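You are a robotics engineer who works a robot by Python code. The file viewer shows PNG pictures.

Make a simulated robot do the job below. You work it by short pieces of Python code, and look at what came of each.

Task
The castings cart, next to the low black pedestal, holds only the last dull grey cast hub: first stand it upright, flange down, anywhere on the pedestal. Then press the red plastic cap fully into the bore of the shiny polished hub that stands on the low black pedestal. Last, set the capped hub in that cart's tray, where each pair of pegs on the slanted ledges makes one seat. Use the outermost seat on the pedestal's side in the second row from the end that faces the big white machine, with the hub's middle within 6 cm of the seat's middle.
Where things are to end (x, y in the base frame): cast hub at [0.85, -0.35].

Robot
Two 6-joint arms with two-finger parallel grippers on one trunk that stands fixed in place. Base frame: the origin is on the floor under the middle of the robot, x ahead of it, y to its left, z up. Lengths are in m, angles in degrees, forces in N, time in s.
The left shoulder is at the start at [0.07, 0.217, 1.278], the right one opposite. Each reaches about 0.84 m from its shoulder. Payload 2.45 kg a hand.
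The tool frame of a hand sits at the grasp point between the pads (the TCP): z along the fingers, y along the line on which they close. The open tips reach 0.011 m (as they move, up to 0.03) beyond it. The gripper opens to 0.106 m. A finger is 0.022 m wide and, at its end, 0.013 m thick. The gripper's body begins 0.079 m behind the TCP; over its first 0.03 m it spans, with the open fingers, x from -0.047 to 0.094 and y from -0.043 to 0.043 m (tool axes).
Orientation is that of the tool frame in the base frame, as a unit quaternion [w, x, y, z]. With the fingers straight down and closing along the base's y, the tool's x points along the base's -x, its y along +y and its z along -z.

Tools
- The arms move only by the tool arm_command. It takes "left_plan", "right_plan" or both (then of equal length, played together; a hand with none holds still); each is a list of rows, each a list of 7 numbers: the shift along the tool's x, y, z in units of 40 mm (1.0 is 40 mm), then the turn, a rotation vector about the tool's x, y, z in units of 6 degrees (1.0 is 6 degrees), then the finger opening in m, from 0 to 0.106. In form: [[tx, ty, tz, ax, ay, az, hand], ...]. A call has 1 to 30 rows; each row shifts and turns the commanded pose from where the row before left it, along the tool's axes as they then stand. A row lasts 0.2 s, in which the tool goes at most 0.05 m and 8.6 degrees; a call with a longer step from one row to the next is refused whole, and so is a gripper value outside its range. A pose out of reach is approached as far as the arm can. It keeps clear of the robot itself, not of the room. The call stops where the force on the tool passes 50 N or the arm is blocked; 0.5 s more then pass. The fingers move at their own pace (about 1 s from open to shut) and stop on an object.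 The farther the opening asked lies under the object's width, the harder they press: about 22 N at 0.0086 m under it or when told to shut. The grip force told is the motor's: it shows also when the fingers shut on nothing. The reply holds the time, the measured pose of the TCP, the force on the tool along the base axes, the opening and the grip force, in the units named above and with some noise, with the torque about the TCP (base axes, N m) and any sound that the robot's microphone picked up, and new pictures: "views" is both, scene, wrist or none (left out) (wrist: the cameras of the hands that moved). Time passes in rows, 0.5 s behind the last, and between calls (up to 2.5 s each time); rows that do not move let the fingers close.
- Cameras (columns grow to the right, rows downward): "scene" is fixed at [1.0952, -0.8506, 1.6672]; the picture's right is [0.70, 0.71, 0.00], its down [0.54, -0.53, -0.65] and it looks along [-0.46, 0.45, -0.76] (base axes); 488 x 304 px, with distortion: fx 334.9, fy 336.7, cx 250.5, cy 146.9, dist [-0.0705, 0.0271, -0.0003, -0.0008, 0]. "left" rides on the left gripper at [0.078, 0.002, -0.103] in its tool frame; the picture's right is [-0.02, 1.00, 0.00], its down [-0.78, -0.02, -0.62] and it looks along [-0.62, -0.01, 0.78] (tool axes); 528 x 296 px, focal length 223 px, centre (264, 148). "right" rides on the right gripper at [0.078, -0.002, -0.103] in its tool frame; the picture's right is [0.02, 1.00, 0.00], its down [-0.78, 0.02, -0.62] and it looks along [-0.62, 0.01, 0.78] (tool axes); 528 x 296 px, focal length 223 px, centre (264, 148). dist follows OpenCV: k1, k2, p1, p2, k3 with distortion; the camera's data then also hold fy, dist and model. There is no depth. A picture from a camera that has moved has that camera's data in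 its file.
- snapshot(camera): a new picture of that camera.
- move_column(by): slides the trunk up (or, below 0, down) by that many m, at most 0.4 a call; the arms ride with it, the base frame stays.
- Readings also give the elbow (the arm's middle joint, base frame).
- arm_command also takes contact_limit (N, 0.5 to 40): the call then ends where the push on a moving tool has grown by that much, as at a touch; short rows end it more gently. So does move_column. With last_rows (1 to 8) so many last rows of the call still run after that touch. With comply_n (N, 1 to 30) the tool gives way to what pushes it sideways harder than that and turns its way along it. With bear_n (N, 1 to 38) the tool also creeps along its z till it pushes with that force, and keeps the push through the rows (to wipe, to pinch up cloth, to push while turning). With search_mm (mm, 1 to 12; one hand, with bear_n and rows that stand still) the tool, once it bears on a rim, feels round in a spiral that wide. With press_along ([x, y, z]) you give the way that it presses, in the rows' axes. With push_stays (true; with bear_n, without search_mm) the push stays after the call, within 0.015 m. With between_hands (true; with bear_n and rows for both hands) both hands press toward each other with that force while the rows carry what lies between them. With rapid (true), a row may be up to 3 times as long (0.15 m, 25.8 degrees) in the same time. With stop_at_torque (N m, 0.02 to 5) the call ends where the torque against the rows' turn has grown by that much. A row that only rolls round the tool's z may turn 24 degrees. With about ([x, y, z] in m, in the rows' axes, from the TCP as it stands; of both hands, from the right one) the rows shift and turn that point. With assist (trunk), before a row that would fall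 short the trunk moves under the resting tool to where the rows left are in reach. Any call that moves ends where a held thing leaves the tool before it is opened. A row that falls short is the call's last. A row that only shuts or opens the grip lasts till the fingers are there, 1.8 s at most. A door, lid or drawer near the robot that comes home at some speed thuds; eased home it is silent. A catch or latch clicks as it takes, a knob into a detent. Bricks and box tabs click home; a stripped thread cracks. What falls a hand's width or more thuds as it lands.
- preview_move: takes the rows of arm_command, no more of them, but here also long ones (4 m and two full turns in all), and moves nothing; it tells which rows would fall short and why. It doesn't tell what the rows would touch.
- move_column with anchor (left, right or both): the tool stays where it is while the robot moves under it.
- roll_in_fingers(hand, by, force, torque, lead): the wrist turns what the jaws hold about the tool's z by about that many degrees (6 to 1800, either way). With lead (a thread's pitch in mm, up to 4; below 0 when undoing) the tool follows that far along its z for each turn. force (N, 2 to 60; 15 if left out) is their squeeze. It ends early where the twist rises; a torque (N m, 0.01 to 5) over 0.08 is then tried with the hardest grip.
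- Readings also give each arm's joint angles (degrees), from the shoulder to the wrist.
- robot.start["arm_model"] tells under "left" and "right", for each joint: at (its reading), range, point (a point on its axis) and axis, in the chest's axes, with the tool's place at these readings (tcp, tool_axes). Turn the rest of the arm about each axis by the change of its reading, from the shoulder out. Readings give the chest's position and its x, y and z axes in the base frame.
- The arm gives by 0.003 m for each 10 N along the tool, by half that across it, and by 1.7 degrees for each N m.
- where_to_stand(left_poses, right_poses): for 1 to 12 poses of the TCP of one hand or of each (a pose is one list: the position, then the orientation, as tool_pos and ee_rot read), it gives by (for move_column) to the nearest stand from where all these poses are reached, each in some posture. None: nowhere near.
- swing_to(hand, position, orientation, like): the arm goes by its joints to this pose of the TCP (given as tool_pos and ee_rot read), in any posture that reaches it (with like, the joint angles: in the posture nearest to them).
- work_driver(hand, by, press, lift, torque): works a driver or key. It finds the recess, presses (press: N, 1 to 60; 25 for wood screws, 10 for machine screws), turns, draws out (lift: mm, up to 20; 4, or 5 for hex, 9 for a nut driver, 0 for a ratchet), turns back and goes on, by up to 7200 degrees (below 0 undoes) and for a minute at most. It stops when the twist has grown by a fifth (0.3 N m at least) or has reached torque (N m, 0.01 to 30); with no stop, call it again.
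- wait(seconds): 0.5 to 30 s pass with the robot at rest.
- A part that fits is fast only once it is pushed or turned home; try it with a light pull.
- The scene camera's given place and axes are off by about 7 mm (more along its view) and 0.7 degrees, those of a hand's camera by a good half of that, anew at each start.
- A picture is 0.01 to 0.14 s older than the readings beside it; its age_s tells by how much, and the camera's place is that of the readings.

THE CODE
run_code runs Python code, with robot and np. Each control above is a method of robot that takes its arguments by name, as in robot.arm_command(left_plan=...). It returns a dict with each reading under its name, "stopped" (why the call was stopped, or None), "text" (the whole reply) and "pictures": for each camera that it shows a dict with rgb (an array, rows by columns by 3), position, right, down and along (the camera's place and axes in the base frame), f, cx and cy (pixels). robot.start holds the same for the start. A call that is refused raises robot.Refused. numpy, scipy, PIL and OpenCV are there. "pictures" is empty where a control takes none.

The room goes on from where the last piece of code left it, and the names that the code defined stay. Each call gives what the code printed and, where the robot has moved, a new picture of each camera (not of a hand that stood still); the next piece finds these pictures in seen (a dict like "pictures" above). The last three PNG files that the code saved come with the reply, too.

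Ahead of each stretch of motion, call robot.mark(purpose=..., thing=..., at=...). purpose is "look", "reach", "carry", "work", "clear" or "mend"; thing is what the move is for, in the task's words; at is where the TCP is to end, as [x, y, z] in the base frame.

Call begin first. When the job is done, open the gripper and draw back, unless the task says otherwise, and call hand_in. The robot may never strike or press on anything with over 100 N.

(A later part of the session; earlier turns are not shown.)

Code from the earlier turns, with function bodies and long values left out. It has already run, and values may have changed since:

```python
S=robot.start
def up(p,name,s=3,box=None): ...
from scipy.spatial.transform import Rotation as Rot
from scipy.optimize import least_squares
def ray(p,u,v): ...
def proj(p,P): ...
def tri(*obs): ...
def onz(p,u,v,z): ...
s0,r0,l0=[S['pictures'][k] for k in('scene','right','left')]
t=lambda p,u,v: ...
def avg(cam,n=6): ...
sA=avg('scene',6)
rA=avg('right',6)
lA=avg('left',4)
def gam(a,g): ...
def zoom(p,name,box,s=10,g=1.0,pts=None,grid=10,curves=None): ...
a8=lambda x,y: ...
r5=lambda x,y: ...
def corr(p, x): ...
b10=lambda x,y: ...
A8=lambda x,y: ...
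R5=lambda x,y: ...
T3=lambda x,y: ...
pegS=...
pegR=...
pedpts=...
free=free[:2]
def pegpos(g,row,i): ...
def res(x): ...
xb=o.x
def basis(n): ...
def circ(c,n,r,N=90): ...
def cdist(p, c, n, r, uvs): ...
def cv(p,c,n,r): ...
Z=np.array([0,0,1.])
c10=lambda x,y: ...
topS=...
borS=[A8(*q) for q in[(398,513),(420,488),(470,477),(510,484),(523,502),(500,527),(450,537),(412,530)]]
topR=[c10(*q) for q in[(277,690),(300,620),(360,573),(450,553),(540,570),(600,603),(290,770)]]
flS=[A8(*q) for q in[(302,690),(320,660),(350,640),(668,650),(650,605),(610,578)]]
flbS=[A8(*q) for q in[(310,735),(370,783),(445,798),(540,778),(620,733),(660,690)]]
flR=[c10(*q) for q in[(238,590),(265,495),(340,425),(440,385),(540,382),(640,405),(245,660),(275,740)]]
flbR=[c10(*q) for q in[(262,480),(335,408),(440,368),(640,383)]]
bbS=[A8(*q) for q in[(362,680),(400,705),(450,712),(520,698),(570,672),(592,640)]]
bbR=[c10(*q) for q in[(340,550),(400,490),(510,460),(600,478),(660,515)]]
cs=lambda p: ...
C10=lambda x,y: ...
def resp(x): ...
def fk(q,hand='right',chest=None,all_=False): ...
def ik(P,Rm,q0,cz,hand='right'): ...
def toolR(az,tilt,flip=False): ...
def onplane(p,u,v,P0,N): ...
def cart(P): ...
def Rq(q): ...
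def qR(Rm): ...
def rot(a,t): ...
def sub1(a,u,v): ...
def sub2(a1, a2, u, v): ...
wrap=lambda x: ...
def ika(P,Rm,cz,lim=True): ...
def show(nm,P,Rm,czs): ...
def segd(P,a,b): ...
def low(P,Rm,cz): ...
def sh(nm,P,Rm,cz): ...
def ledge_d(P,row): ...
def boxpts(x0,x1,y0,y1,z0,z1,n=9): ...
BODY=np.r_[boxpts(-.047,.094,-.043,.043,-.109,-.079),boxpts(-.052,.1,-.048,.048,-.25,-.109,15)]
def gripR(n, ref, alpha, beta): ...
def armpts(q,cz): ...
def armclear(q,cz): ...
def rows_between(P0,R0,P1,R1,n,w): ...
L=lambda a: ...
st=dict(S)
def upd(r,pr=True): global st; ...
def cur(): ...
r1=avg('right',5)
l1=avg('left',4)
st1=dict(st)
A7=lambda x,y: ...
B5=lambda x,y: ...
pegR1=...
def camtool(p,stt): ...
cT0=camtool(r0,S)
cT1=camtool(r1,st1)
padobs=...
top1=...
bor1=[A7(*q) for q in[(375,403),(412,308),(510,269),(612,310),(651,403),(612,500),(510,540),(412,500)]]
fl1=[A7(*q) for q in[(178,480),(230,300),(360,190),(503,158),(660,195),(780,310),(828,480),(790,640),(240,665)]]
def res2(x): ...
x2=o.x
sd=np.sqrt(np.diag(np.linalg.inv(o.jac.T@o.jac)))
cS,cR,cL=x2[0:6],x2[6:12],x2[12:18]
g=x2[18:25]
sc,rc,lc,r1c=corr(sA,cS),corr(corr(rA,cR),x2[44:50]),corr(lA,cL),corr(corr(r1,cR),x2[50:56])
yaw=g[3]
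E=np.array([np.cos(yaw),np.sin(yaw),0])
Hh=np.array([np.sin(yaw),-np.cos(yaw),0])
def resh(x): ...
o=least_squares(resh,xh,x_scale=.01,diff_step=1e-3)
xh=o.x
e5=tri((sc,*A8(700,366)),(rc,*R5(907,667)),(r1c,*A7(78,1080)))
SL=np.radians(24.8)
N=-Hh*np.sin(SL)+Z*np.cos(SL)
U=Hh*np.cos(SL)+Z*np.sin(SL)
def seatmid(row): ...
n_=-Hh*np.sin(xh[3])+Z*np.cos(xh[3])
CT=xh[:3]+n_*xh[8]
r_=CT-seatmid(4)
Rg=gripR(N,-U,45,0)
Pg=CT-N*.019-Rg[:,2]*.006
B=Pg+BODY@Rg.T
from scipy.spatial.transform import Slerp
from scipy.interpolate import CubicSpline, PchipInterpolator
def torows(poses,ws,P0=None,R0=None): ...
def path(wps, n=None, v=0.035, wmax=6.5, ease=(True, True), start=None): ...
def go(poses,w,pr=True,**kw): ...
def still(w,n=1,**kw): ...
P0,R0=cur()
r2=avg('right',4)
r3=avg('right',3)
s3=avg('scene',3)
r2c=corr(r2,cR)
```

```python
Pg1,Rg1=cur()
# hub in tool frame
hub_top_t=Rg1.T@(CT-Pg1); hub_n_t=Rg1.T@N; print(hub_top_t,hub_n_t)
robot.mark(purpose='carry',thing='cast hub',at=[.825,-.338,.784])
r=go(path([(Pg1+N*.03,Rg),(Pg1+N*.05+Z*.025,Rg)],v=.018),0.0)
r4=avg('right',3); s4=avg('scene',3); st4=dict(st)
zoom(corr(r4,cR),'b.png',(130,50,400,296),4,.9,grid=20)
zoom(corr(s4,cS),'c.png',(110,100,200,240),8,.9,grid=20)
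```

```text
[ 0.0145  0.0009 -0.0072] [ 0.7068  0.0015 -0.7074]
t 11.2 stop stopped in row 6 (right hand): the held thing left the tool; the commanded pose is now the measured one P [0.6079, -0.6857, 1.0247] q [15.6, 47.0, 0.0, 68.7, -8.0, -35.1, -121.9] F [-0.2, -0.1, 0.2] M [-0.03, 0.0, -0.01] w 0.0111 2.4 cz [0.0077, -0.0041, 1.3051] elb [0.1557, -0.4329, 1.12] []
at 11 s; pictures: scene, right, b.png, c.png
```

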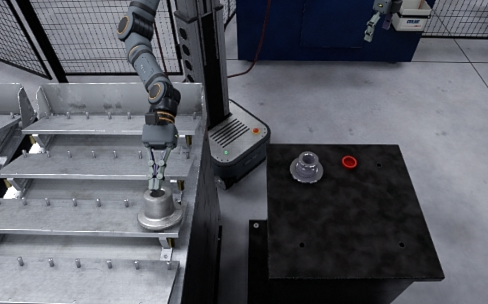

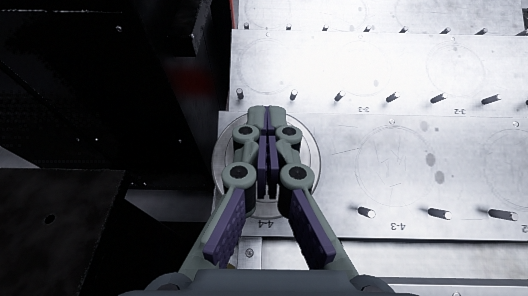

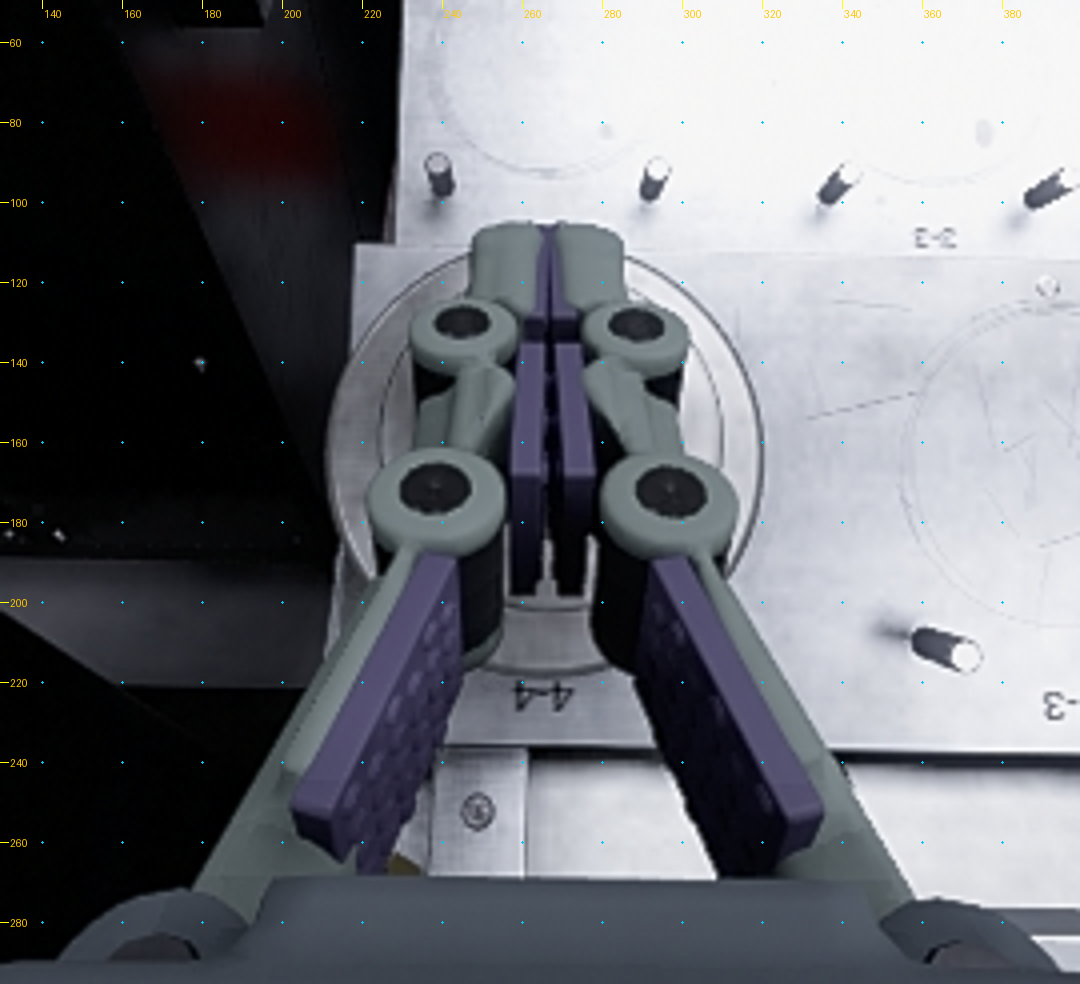

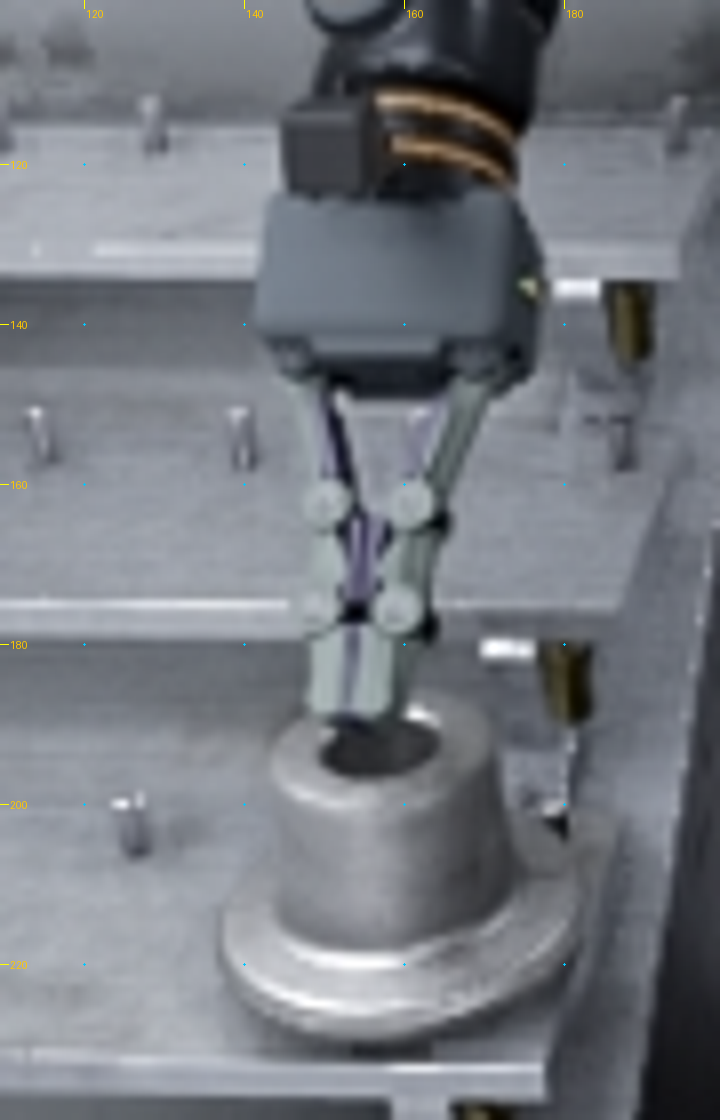

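```python
print(r['text'])
x=robot.snapshot(camera='right'); print(x['text'])
r4c=corr(x['pictures']['right'],cR)
up(r4c,'a.png',3)
CHb=CT-N*.072
zoom(corr(s4,cS),'c.png',(125,175,200,245),10,1.0,curves=[cv(sc,CT,N,.033),cv(sc,CT,N,.0187),cv(sc,CHb+N*.018,N,.055)],grid=0)
ct=corr(cT0,cR)
def tp(u,v,x=.0115): return onplane(ct,u,v,[x,0,0],np.array([1.,0,0]))
print('open  j2',tp(388/3,443/3),tp(1210/3,458/3),'j1',tp(258/3,607/3),tp(1343/3,625/3))
b5=lambda x,y:(130+x/5,50+y/5); b4=lambda x,y:(130+x/4,50+y/4)
print('69  j2',tp(*b5(243,408)),tp(*b5(1125,425)),'j1',tp(*b5(118,622)),tp(*b5(1258,638)))
print('69 mid pad',tp(*b5(345,437)),tp(*b5(272,603)),tp(*b5(1030,450)),tp(*b5(1110,618)),'prox',tp(*b5(203,680)),tp(*b5(245,985)),tp(*b5(1183,697)),tp(*b5(1150,988)),'tip',tp(*b5(390,281)),tp(*b5(985,293)))
print('shut j2',tp(*b4(462,322)),tp(*b4(636,324)),'j1',tp(*b4(435,488)),tp(*b4(671,492)),'tip',tp(*b4(547,224)),'pad base',tp(*b4(549,320)),'mid',tp(*b4(543,345)),tp(*b4(541,472)),'prox',tp(*b4(460,558)),tp(*b4(330,812)))
```

```text
time_s: 11.2
left_tool_pos: [0.6426, 0.2141, 1.0537]
left_ee_rot: [-0.001, 0.001, 1.0, 0.001]
left_force: [0.0, 0.1, 0.1]
left_moment: [0.04, 0.0, 0.02]
left_width: 0.1064
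left_grasp_force: 0.1
left_joint angles: [55.8, -0.1, 0.0, 59.0, -0.2, -114.7, -0.1]
left_elbow: [0.3326, 0.2149, 1.1653]
right_tool_pos: [0.6079, -0.6857, 1.0247]
right_ee_rot: [0.217, 0.757, -0.311, 0.532]
right_force: [-0.2, -0.1, 0.2]
right_moment: [-0.03, 0.0, -0.01]
right_width: 0.0111
right_grasp_force: 2.4
right_joint angles: [15.6, 47.0, 0.0, 68.7, -8.0, -35.1, -121.9]
right_elbow: [0.1557, -0.4329, 1.12]
right joints allow a turn about the tool's z of: [290.0, -50.0]
trunk travel left (down, up): [-0.78, 0.16]
chest position: [0.0077, -0.0041, 1.3051]
chest axes: [[1.0, -0.0002, -0.0048], [0.0002, 1.0, 0.0024], [0.0048, -0.0024, 1.0]]
stopped in row 6 (right hand): the held thing left the tool; the commanded pose is now the measured one
taken
open  j2 [ 0.0115 -0.0657 -0.0177] [ 0.0115  0.0641 -0.0183] j1 [ 0.0115 -0.066  -0.0496] [ 0.0115  0.0644 -0.0503]
69  j2 [ 0.0115 -0.0469 -0.0036] [ 0.0115  0.0455 -0.004 ] j1 [ 0.0115 -0.0476 -0.0351] [ 0.0115  0.0466 -0.0351]
69 mid pad [ 0.0115 -0.0351 -0.0085] [ 0.0115 -0.0357 -0.0326] [ 0.0115  0.0343 -0.0088] [ 0.0115  0.0349 -0.033 ] prox [ 0.0115 -0.0386 -0.0413] [ 0.0115 -0.0281 -0.0658] [ 0.0115  0.0379 -0.0417] [ 0.0115  0.0272 -0.0654] tip [ 0.0115 -0.0372  0.0252] [0.0115 0.0372 0.0249]
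shut j2 [ 0.0115 -0.0121 -0.0015] [ 0.0115  0.011  -0.0013] j1 [ 0.0115 -0.0129 -0.033 ] [ 0.0115  0.0119 -0.0331] tip [ 0.0115 -0.0005  0.0269] pad base [ 0.0115 -0.0006 -0.0007] mid [ 0.0115 -0.0014 -0.0065] [ 0.0115 -0.0018 -0.0303] prox [ 0.0115 -0.0097 -0.0426] [ 0.0115 -0.0177 -0.0675]
at 11 s; pictures: a.png, c.png
```

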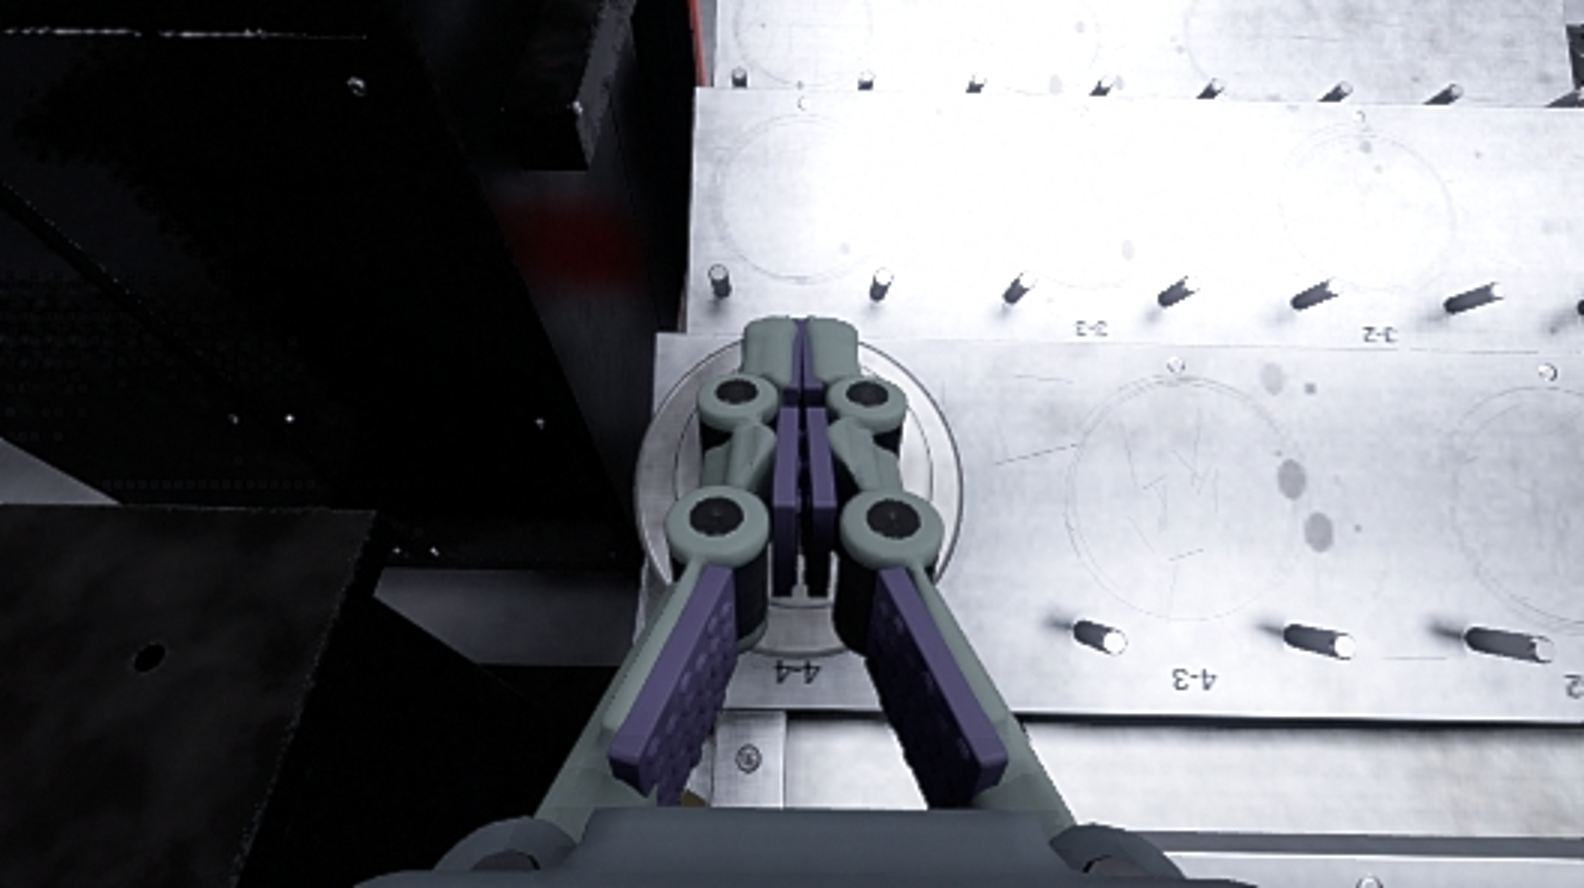

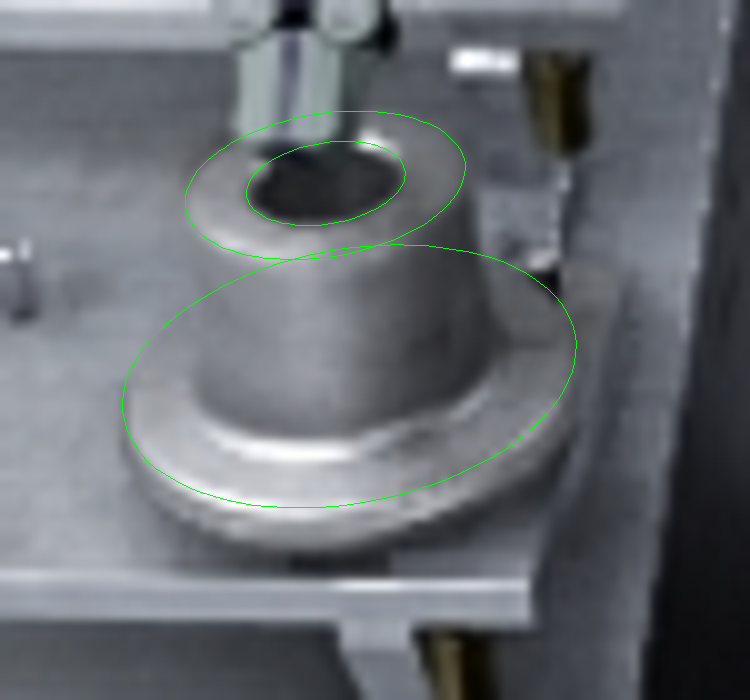

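```python
Pg2=CT-N*.0115+Rg[:,2]*.021
B=Pg2+BODY@Rg.T; print(Pg2,'clear',ledge_d(B,5).min(),ledge_d(B,6).min()); sh('grip',Pg2,Rg,1.3056)
robot.mark(purpose='mend',thing='cast hub',at=L(Pg2))
P0,R0=cur()
Pm=Pg2+N*.022
ps=path([(Pm,Rg)],n=5)
pv=robot.preview_move(right_plan=torows(ps+path([(Pg2,Rg)],n=3,start=(Pm,Rg)),[.106]*8)); print(pv['text'])
r=still(.106)
r=go(ps,.106)
r=go(path([(Pg2,Rg)],n=4,ease=(False,False)),.106,contact_limit=8)
print(cur()[0]-Pg2)
if r['stopped'] is None:
    r=still(0.0)
r5_=avg('right',3); s5=avg('scene',3); st5=dict(st)
zoom(corr(r5_,cR),'b.png',(130,50,400,296),4,.9,grid=20)
zoom(corr(s5,cS),'c.png',(110,130,200,240),8,.9,grid=20)
```

```text
[ 0.6347 -0.714   0.9647] clear 0.0092797606644501 0.06061136703270727
grip 1.3056 d 0.610 ([36, 37, 0, 34, -27, -16, -119], np.float64(0.111))
every row is in reach
t 12.6 stop None P [0.6065, -0.6839, 1.0273] q [15.5, 47.2, 0.0, 68.9, -7.8, -35.2, -122.0] F [0.0, 0.8, -0.1] M [-0.02, 0.02, -0.01] w 0.1058 0.1 cz [0.0045, -0.0026, 1.3055] elb [0.1523, -0.4326, 1.1208] []
t 14.1 stop None P [0.6306, -0.7096, 0.9829] q [28.5, 40.0, 0.0, 46.9, -17.1, -22.6, -123.6] F [0.2, 0.3, -0.5] M [0.01, 0.0, 0.03] w 0.1058 0.1 cz [0.0049, -0.0026, 1.3055] elb [0.2066, -0.4077, 1.1223] []
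t 15.5 stop None P [0.6337, -0.7123, 0.9655] q [32.7, 38.1, 0.0, 38.6, -24.2, -18.1, -120.0] F [-0.1, -0.4, -0.2] M [-0.02, 0.0, -0.01] w 0.1058 0.0 cz [0.0049, -0.0026, 1.3055] elb [0.222, -0.4003, 1.1292] []
[-0.001   0.0017  0.0008]
t 16.8 stop None P [0.6327, -0.7127, 0.9652] q [32.9, 38.1, 0.0, 38.4, -23.4, -17.9, -120.9] F [-1.9, -0.7, 0.3] M [-0.06, -0.02, -0.17] w 0.0676 21.2 cz [0.0043, -0.0021, 1.3055] elb [0.222, -0.4003, 1.1292] []
at 17 s; pictures: scene, right, b.png, c.png
```

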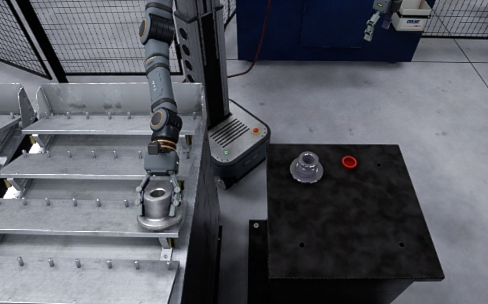

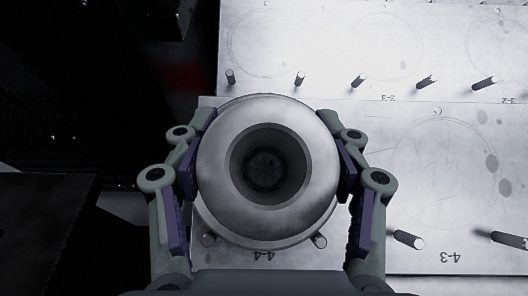

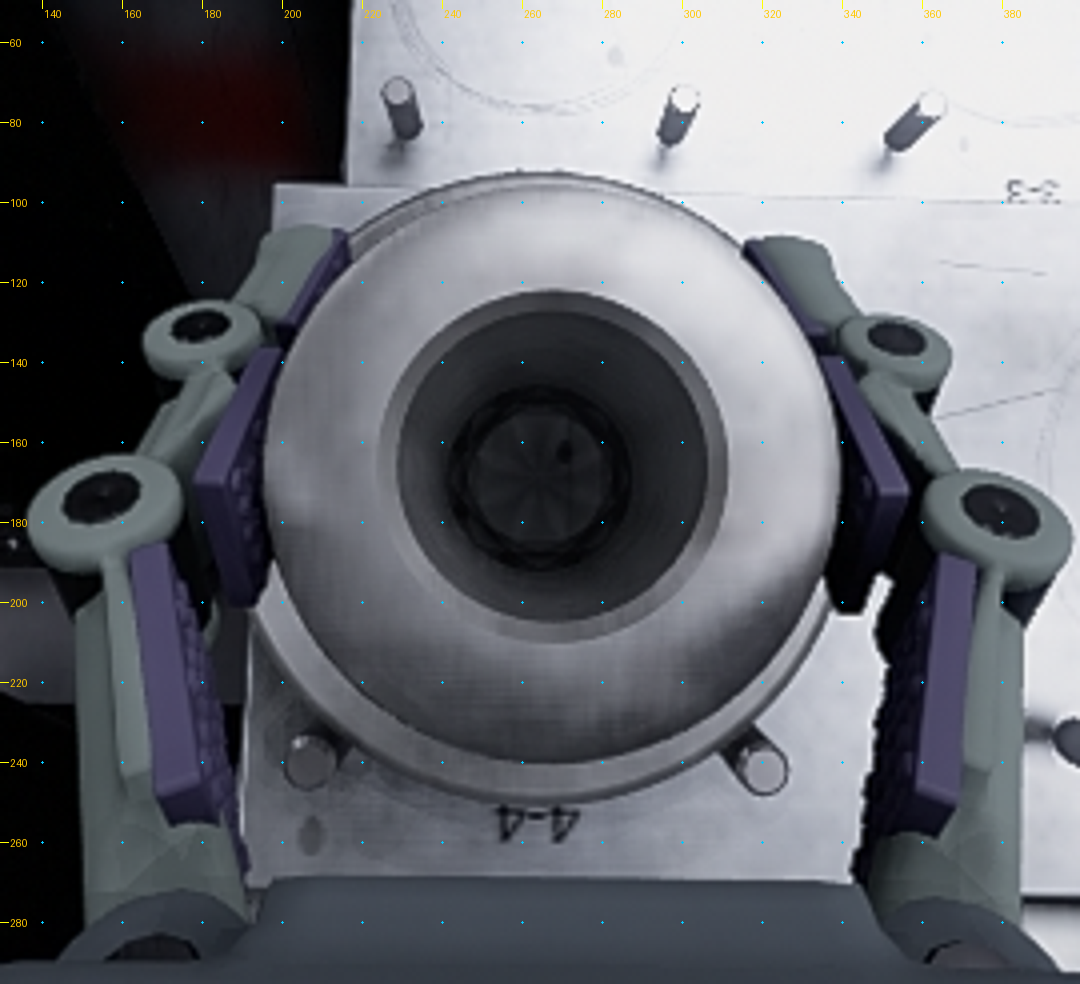

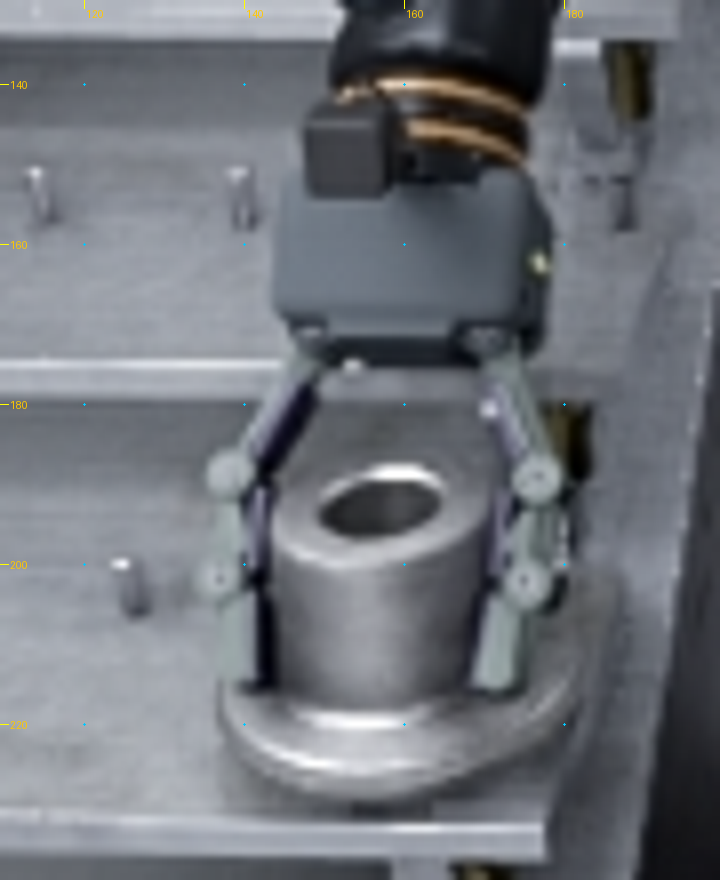

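```python
def rel(d,w,n=1,ns=3,**kw):
    P0,R0=cur(); row=L(R0.T@np.array(d)/n/.04)+[0,0,0,w]
    return upd(robot.arm_command(right_plan=[row]*n+[[0,0,0,0,0,0,w]]*ns,**kw))
Pa,Ra=cur()
robot.mark(purpose='carry',thing='cast hub',at=[.81,-.335,.785])
for i in range(2):
    r=rel(Z*.005,0.0,n=3,ns=2); print(cur()[0]-Pa, st['chest axes'][2])
r6=avg('right',3); s6=avg('scene',3)
zoom(corr(r6,cR),'b.png',(130,50,400,296),4,.9,grid=20)
zoom(corr(s6,cS),'c.png',(110,130,200,240),8,.9,grid=20)
```

```text
t 18.1 stop None P [0.6327, -0.7127, 0.9651] q [31.6, 38.5, 0.0, 40.5, -21.6, -19.1, -121.8] F [-2.4, 3.0, -10.6] M [0.02, -0.15, 0.17] w 0.0676 20.6 cz [0.0061, -0.0033, 1.3072] elb [0.214, -0.3993, 1.1268] []
[ 0.      0.     -0.0001] [0.005, -0.0025, 1.0]
t 19.1 stop None P [0.6341, -0.7137, 0.9685] q [31.1, 38.9, 0.0, 41.8, -20.3, -19.9, -122.7] F [1.0, 0.2, -16.3] M [-0.18, -0.11, -0.04] w 0.0672 20.3 cz [0.0069, -0.0041, 1.3074] elb [0.2146, -0.4027, 1.1224] []
[ 0.0014 -0.001   0.0033] [0.006, -0.0033, 1.0]
at 19 s; pictures: scene, right, b.png, c.png
```

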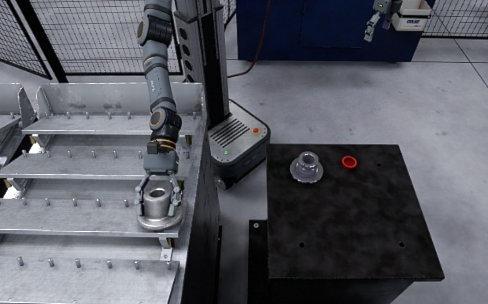

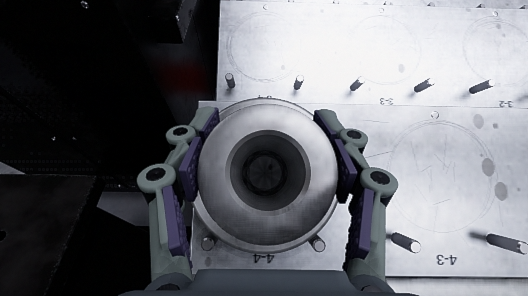

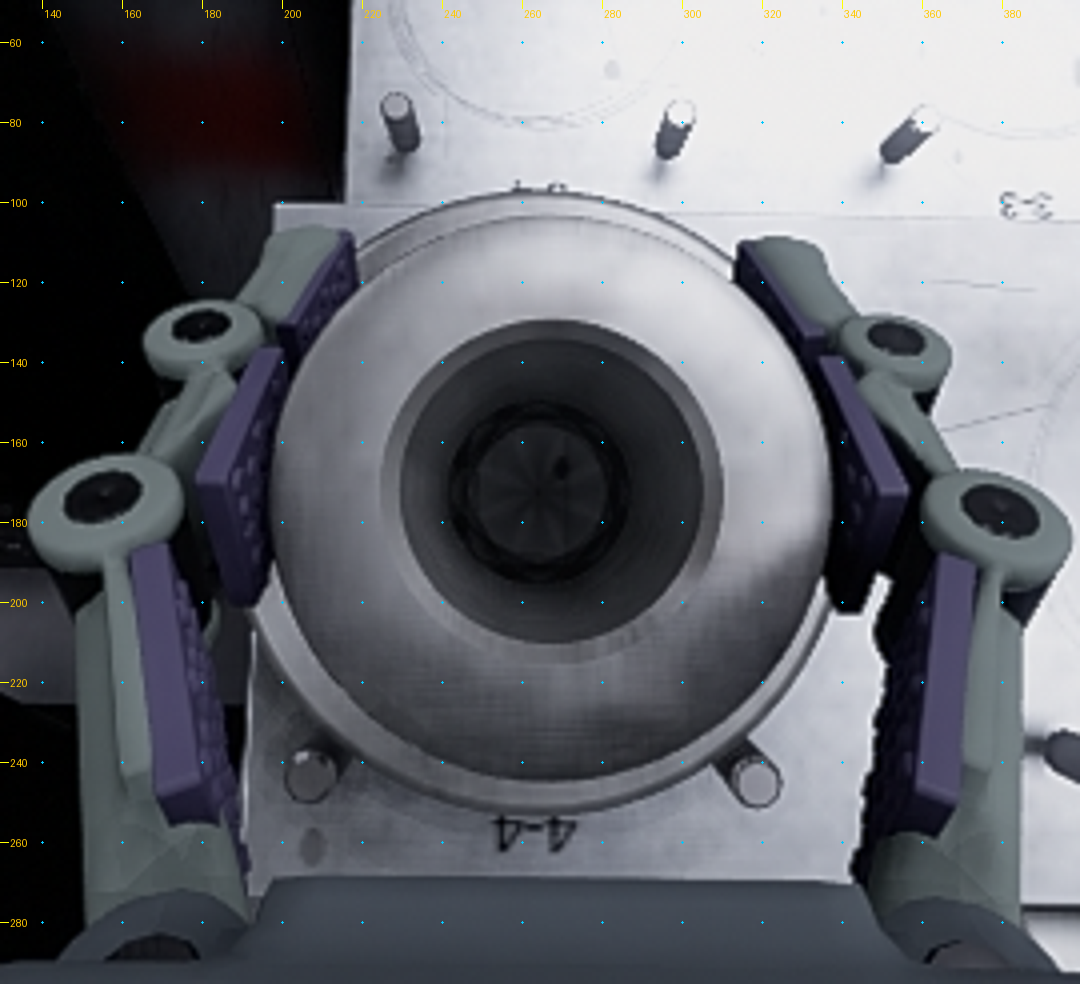

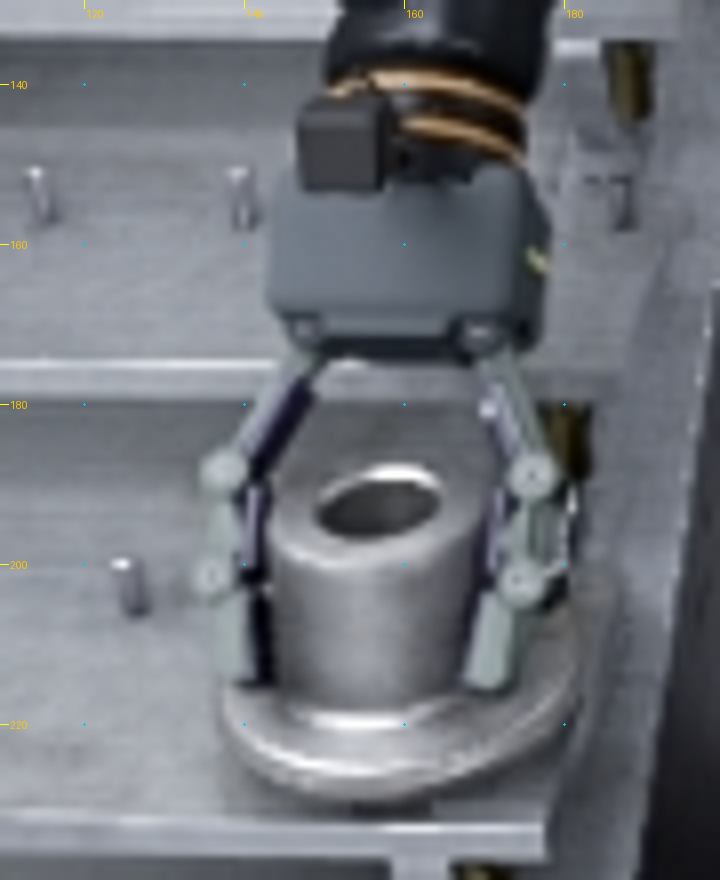

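```python
st6=dict(st)
r=rel(Z*.004,0.0,n=3,ns=3); print(cur()[0]-Pa, st['chest axes'][2])
r7=avg('right',3); s7=avg('scene',3); st7=dict(st)
zoom(corr(r7,cR),'b.png',(130,50,400,296),4,.9,grid=20)
zoom(corr(s7,cS),'c.png',(110,130,200,240),8,.9,grid=20)
```

```text
t 20.4 stop None P [0.6354, -0.7139, 0.9751] q [31.0, 39.2, 0.0, 42.8, -20.0, -20.4, -123.0] F [3.4, -0.6, -13.8] M [-0.21, -0.18, -0.15] w 0.067 18.0 cz [0.0069, -0.0043, 1.3074] elb [0.2135, -0.4052, 1.1222] []
[ 0.0027 -0.0012  0.0099] [0.0061, -0.0035, 1.0]
at 20 s; pictures: scene, right, b.png, c.png
```

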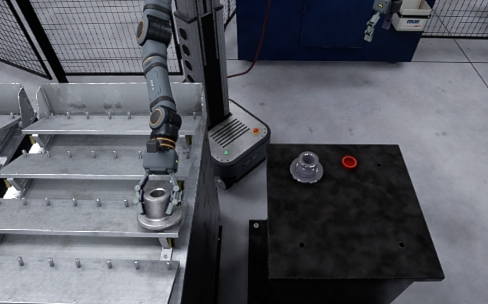

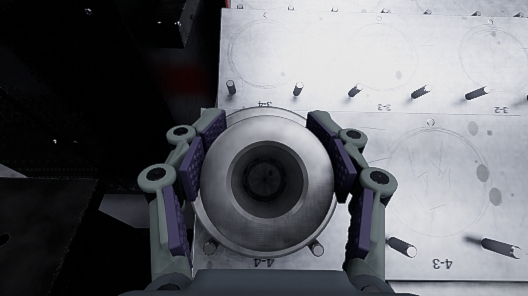

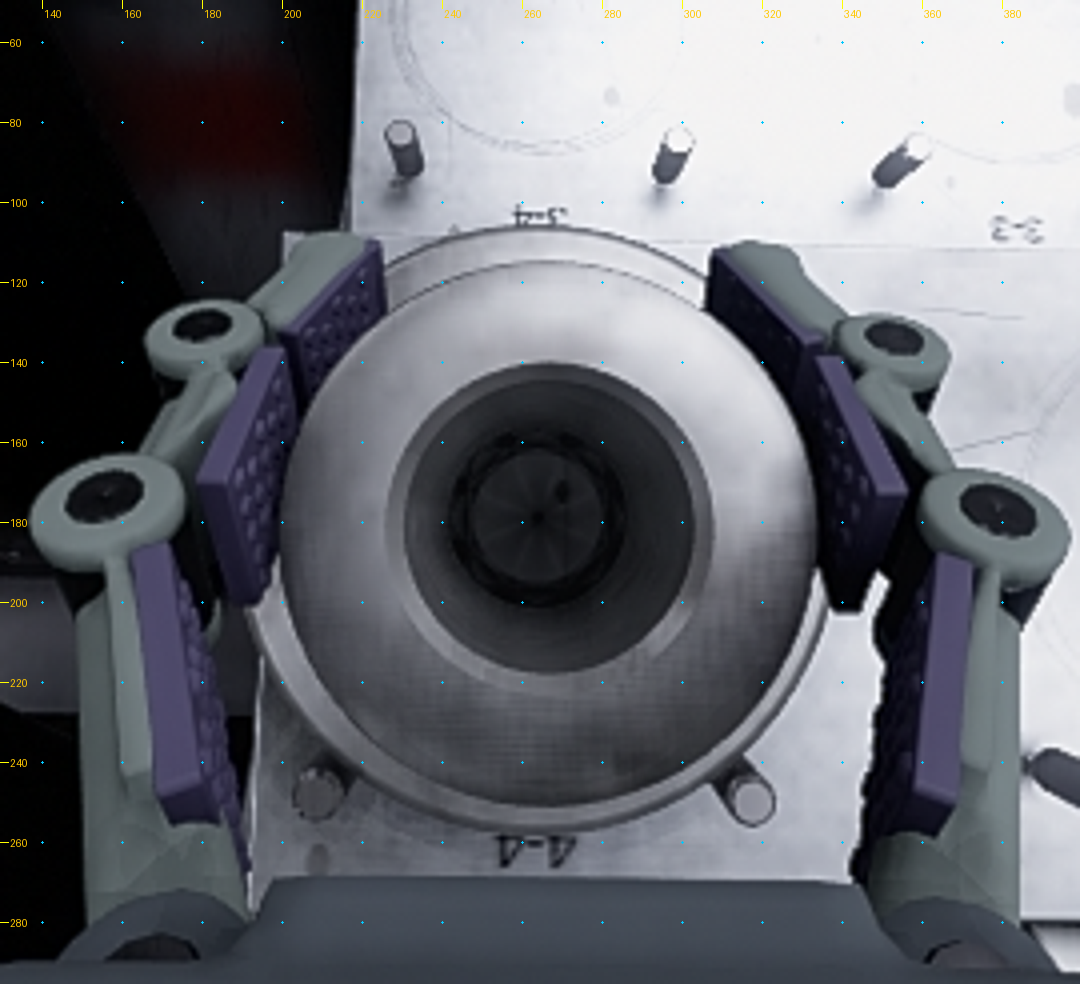

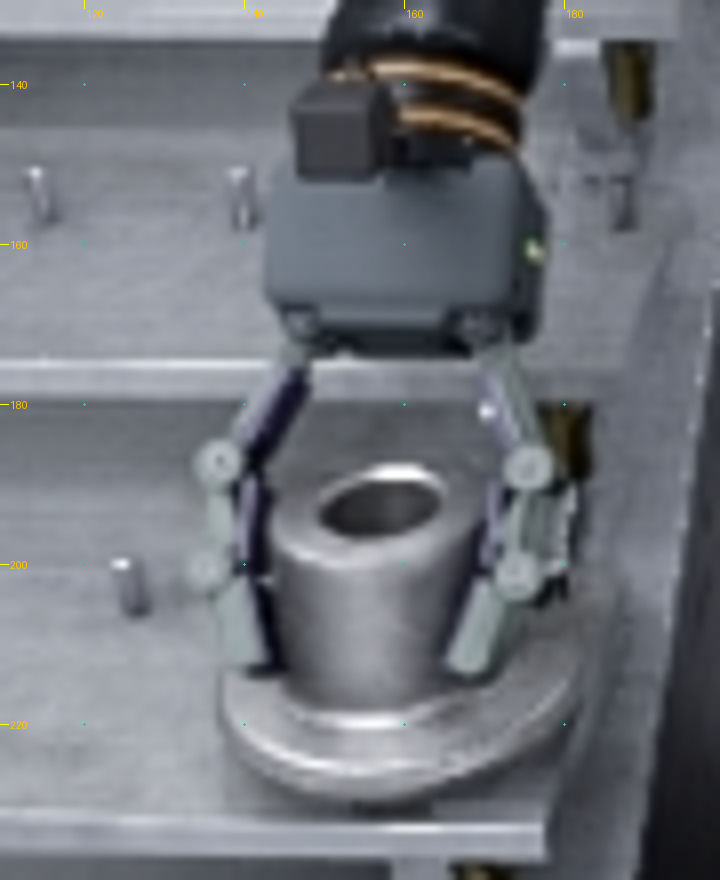

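```python
r=upd(robot.wait(seconds=0.5))
print(r['text'])
zoom(corr(l1,cL),'a.png',(0,45,140,150),9,.8,grid=20)
```

```text
t 20.9 stop None P [0.6354, -0.714, 0.9752] q [31.0, 39.2, 0.0, 42.8, -20.0, -20.4, -123.0] F [3.6, -0.7, -11.6] M [-0.25, -0.13, -0.46] w 0.067 18.4 cz [0.0068, -0.0042, 1.3074] elb [0.2135, -0.4052, 1.1222] []
time_s: 20.9
left_tool_pos: [0.6415, 0.2141, 1.0532]
left_ee_rot: [-0.001, 0.001, 1.0, 0.001]
left_force: [-0.1, -1.0, 0.2]
left_mean force: [0.13, -0.39, -0.05]
left_moment: [0.02, 0.0, -0.01]
left_width: 0.1064
left_grasp_force: 0.1
left_joint angles: [55.4, 0.1, 0.0, 60.0, 0.0, -115.2, -0.2]
left_elbow: [0.333, 0.2189, 1.1615]
right_tool_pos: [0.6354, -0.714, 0.9752]
right_ee_rot: [0.221, 0.758, -0.312, 0.529]
right_force: [3.6, -0.7, -11.6]
right_mean force: [2.22, -0.39, -12.83]
right_moment: [-0.25, -0.13, -0.46]
right_width: 0.067
right_grasp_force: 18.4
right_joint angles: [31.0, 39.2, 0.0, 42.8, -20.0, -20.4, -123.0]
right_elbow: [0.2135, -0.4052, 1.1222]
trunk travel left (down, up): [-0.78, 0.16]
chest position: [0.0068, -0.0042, 1.3074]
chest axes: [[1.0, 0.0, -0.006], [0.0, 1.0, 0.0034], [0.006, -0.0034, 1.0]]
at 21 s; pictures: scene, a.png
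```

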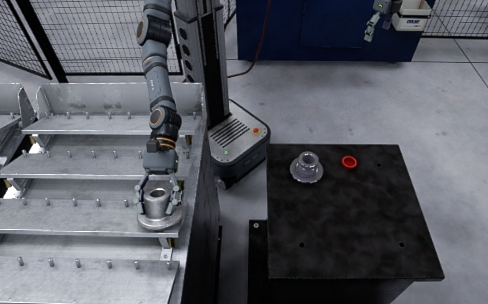

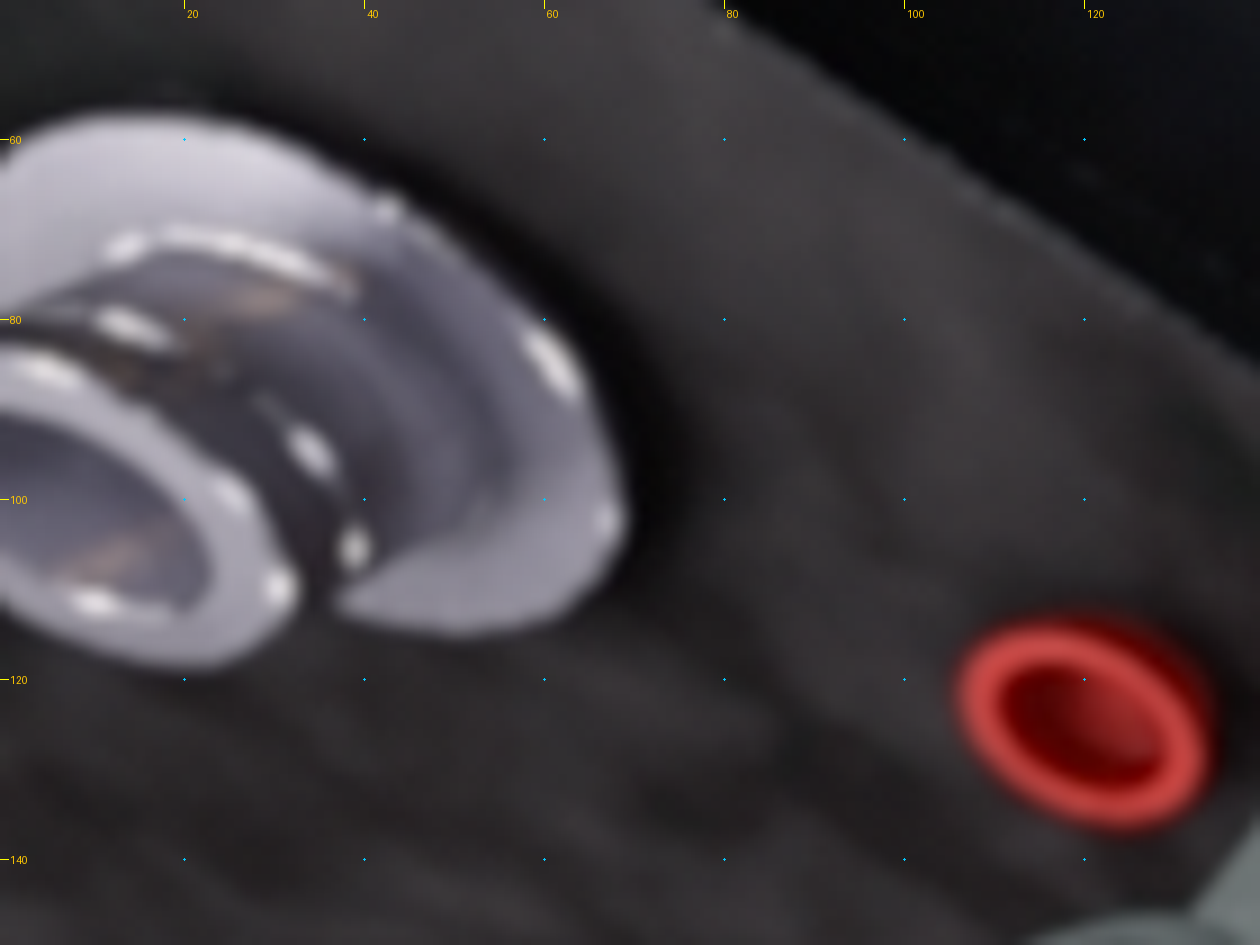

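```python
# hub model in its own frame: base centre at 0, axis +z
def hubpts(Rf=.0548,tf=.018,Rb=.035,H=.072,n=120):
    th=np.linspace(0,2*np.pi,n,endpoint=False); ring=lambda r,h:np.c_[r*np.cos(th),r*np.sin(th),np.full(n,h)]
    return np.concatenate([ring(Rf-.002,0)]+[ring(Rf,h) for h in np.linspace(.003,tf,5)]+[ring(Rb,h) for h in np.linspace(tf,H,4)])
HP=hubpts()
def Rz(d): return Rot.from_rotvec([0,0,np.radians(d)]).as_matrix()
AL=44; HT=.024; Z0=.006
Rg=gripR(N,-U,AL,0); Pg3=CT-N*HT-Rg[:,2]*Z0
Rh0=np.c_[E,-U,N] if np.linalg.det(np.c_[E,-U,N])>0 else np.c_[E,U,N]
CHb=CT-N*.072
HPt=(CHb+HP@Rh0.T-Pg3)@Rg   # hub points in tool frame
def pegclear(W,row,i):
    b=pegpos(g,row,i); r=W-b; h=r@N; rad=np.linalg.norm(r-np.outer(h,N),axis=1)-.005
    return np.where(h<0,rad,np.hypot(np.maximum(rad,0),h)).min()
FING=np.concatenate([boxpts(-.011,.011,s*.035,s*.05,-.04,.025,5) for s in(1,-1)]+[boxpts(-.012,.012,s*.035,s*.059,-.046,.005,5) for s in(1,-1)])
def rollplan(P0,Rs,HPt,nrm,plane_pt):
    # roll without slip on the plane
    out=[(P0.copy(),Rs[0])]; P=P0.copy()
    for Ra,Rb in zip(Rs,Rs[1:]):
        Rm_=Slerp([0,1],Rot.from_matrix([Ra,Rb]))(.5).as_matrix()
        i=np.argmin(HPt@Rm_.T@nrm); P=P+Ra@HPt[i]-Rb@HPt[i]
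        P=P-nrm*((P+HPt@Rb.T-plane_pt)@nrm).min(); out.append((P.copy(),Rb))
    return out
psis=np.arange(0,76,5.)
pl=rollplan(Pg3,[Rg@Rz(p) for p in psis],HPt,N,seatmid(4))
for p,(P,Rm) in zip(psis,pl):
    W=P+HPt@Rm.T; d=P-Pg3; q=low(P,Rm,1.306)
    print(p,'dE,U,N',np.round([d@E,d@U,d@N],4),'peg7 %.4f peg8 %.4f'%(pegclear(W,4,7),pegclear(W,4,8)),'body %.3f'%ledge_d(P+BODY@Rm.T,5).min(),'fing %.3f'%min(ledge_d(P+FING@Rm.T,4).min(),pegclear(P+FING@Rm.T,4,7)),'need %.2f'%np.sqrt(1-Rm[2,1]**2),np.round(q).astype(int))
```

```text
0.0 dE,U,N [0. 0. 0.] peg7 0.0003 peg8 0.0008 body 0.008 fing 0.027 need 1.00 [  27   39    0   46  -19  -22 -122]
5.0 dE,U,N [-0.0031  0.0032  0.0032] peg7 0.0021 peg8 0.0037 body 0.009 fing 0.027 need 1.00 [  27   39    0   47  -17  -23 -118]
10.0 dE,U,N [-0.0064  0.0062  0.0061] peg7 0.0041 peg8 0.0068 body 0.009 fing 0.027 need 0.99 [  26   40    0   47  -16  -23 -114]
15.0 dE,U,N [-0.0099  0.0091  0.0088] peg7 0.0063 peg8 0.0100 body 0.010 fing 0.027 need 0.97 [  26   41    0   48  -15  -23 -110]
20.0 dE,U,N [-0.0137  0.0116  0.0113] peg7 0.0083 peg8 0.0136 body 0.011 fing 0.027 need 0.95 [  26   41    0   48  -13  -23 -106]
25.0 dE,U,N [-0.0177  0.014   0.0136] peg7 0.0103 peg8 0.0178 body 0.012 fing 0.026 need 0.92 [  26   42    0   48  -12  -23 -101]
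30.0 dE,U,N [-0.0219  0.0161  0.0157] peg7 0.0123 peg8 0.0225 body 0.013 fing 0.026 need 0.88 [ 26  42   0  48 -11 -23 -97]
35.0 dE,U,N [-0.0262  0.018   0.0175] peg7 0.0143 peg8 0.0271 body 0.014 fing 0.026 need 0.85 [ 25  43   0  49  -9 -23 -93]
40.0 dE,U,N [-0.0305  0.0196  0.019 ] peg7 0.0164 peg8 0.0315 body 0.016 fing 0.025 need 0.80 [ 25  44   0  49  -8 -23 -88]
45.0 dE,U,N [-0.0351  0.021   0.0204] peg7 0.0184 peg8 0.0358 body 0.017 fing 0.025 need 0.75 [ 25  44   0  49  -7 -23 -84]
50.0 dE,U,N [-0.0396  0.0221  0.0215] peg7 0.0204 peg8 0.0400 body 0.019 fing 0.024 need 0.70 [ 24  45   0  49  -6 -22 -79]
55.0 dE,U,N [-0.044   0.023   0.0223] peg7 0.0223 peg8 0.0439 body 0.021 fing 0.024 need 0.65 [ 24  45   0  49  -5 -22 -75]
60.0 dE,U,N [-0.0486  0.0237  0.0229] peg7 0.0241 peg8 0.0478 body 0.023 fing 0.023 need 0.59 [ 24  46   0  49  -4 -22 -70]
65.0 dE,U,N [-0.053   0.0241  0.0233] peg7 0.0260 peg8 0.0514 body 0.025 fing 0.023 need 0.53 [ 23  46   0  49  -3 -22 -65]
70.0 dE,U,N [-0.0573  0.0242  0.0234] peg7 0.0278 peg8 0.0549 body 0.028 fing 0.022 need 0.48 [ 23  47   0  49  -3 -21 -61]
75.0 dE,U,N [-0.0617  0.0242  0.0234] peg7 0.0296 peg8 0.0582 body 0.030 fing 0.022 need 0.43 [ 22  47   0  49  -2 -21 -56]
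at 21 s; pictures: none, as the robot has not moved
```

```python
plan=[]
for p,(P,Rm) in zip(psis,pl):
    d=P-Pg3; P2=Pg3+E*(d@E)*.8+U*(d@U)*.65+N*(d@N); W=P2+HPt@Rm.T; plan.append((P2-Pg3,Rm))
    if p%15==0: print(p,'peg7 %.4f peg8 %.4f'%(pegclear(W,4,7),pegclear(W,4,8)),'body %.3f'%ledge_d(P2+BODY@Rm.T,5).min())
robot.mark(purpose='mend',thing='cast hub',at=L(Pg3))
r=rel(-Z*.006,0.106,n=2,ns=4)
if st['right_width']<.1: r=still(.106)
P0,R0=cur(); print(P0,Pg3)
r=go(path([(Pg3,Rg)],n=4,ease=(False,False)),.106,contact_limit=8)
print(cur()[0]-Pg3, np.degrees(Rot.from_matrix(Rg.T@cur()[1]).as_rotvec()))
r8=avg('right',3); st8=dict(st); r8c=corr(r8,cR)
zoom(r8c,'a.png',(130,50,400,250),4,1.2,curves=[cv(r8c,CT,N,.033),cv(r8c,CT,N,.0187)],grid=20)
```

```text
0.0 peg7 0.0003 peg8 0.0008 body 0.008
15.0 peg7 0.0046 peg8 0.0062 body 0.010
30.0 peg7 0.0091 peg8 0.0160 body 0.013
45.0 peg7 0.0136 peg8 0.0265 body 0.017
60.0 peg7 0.0182 peg8 0.0361 body 0.021
75.0 peg7 0.0233 peg8 0.0444 body 0.027
t 22.2 stop None P [0.6342, -0.7126, 0.9733] q [31.5, 38.8, 0.0, 41.5, -20.5, -19.7, -122.7] F [0.2, 0.5, -0.5] M [0.0, -0.01, 0.03] w 0.106 0.1 cz [0.005, -0.0028, 1.3058] elb [0.2178, -0.4032, 1.1265] []
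[ 0.6342 -0.7126  0.9733] [ 0.6205 -0.6998  0.9628]
t 23.5 stop None P [0.6185, -0.6999, 0.9621] q [24.7, 39.9, 0.0, 49.7, -17.1, -23.9, -121.9] F [0.7, 0.2, 0.4] M [-0.03, -0.03, 0.01] w 0.106 0.2 cz [0.0051, -0.0031, 1.3058] elb [0.189, -0.4102, 1.1099] []
[-0.002  -0.0001 -0.0007] [-0.2115 -0.1539 -0.1653]
at 23 s; pictures: scene, right, a.png
```

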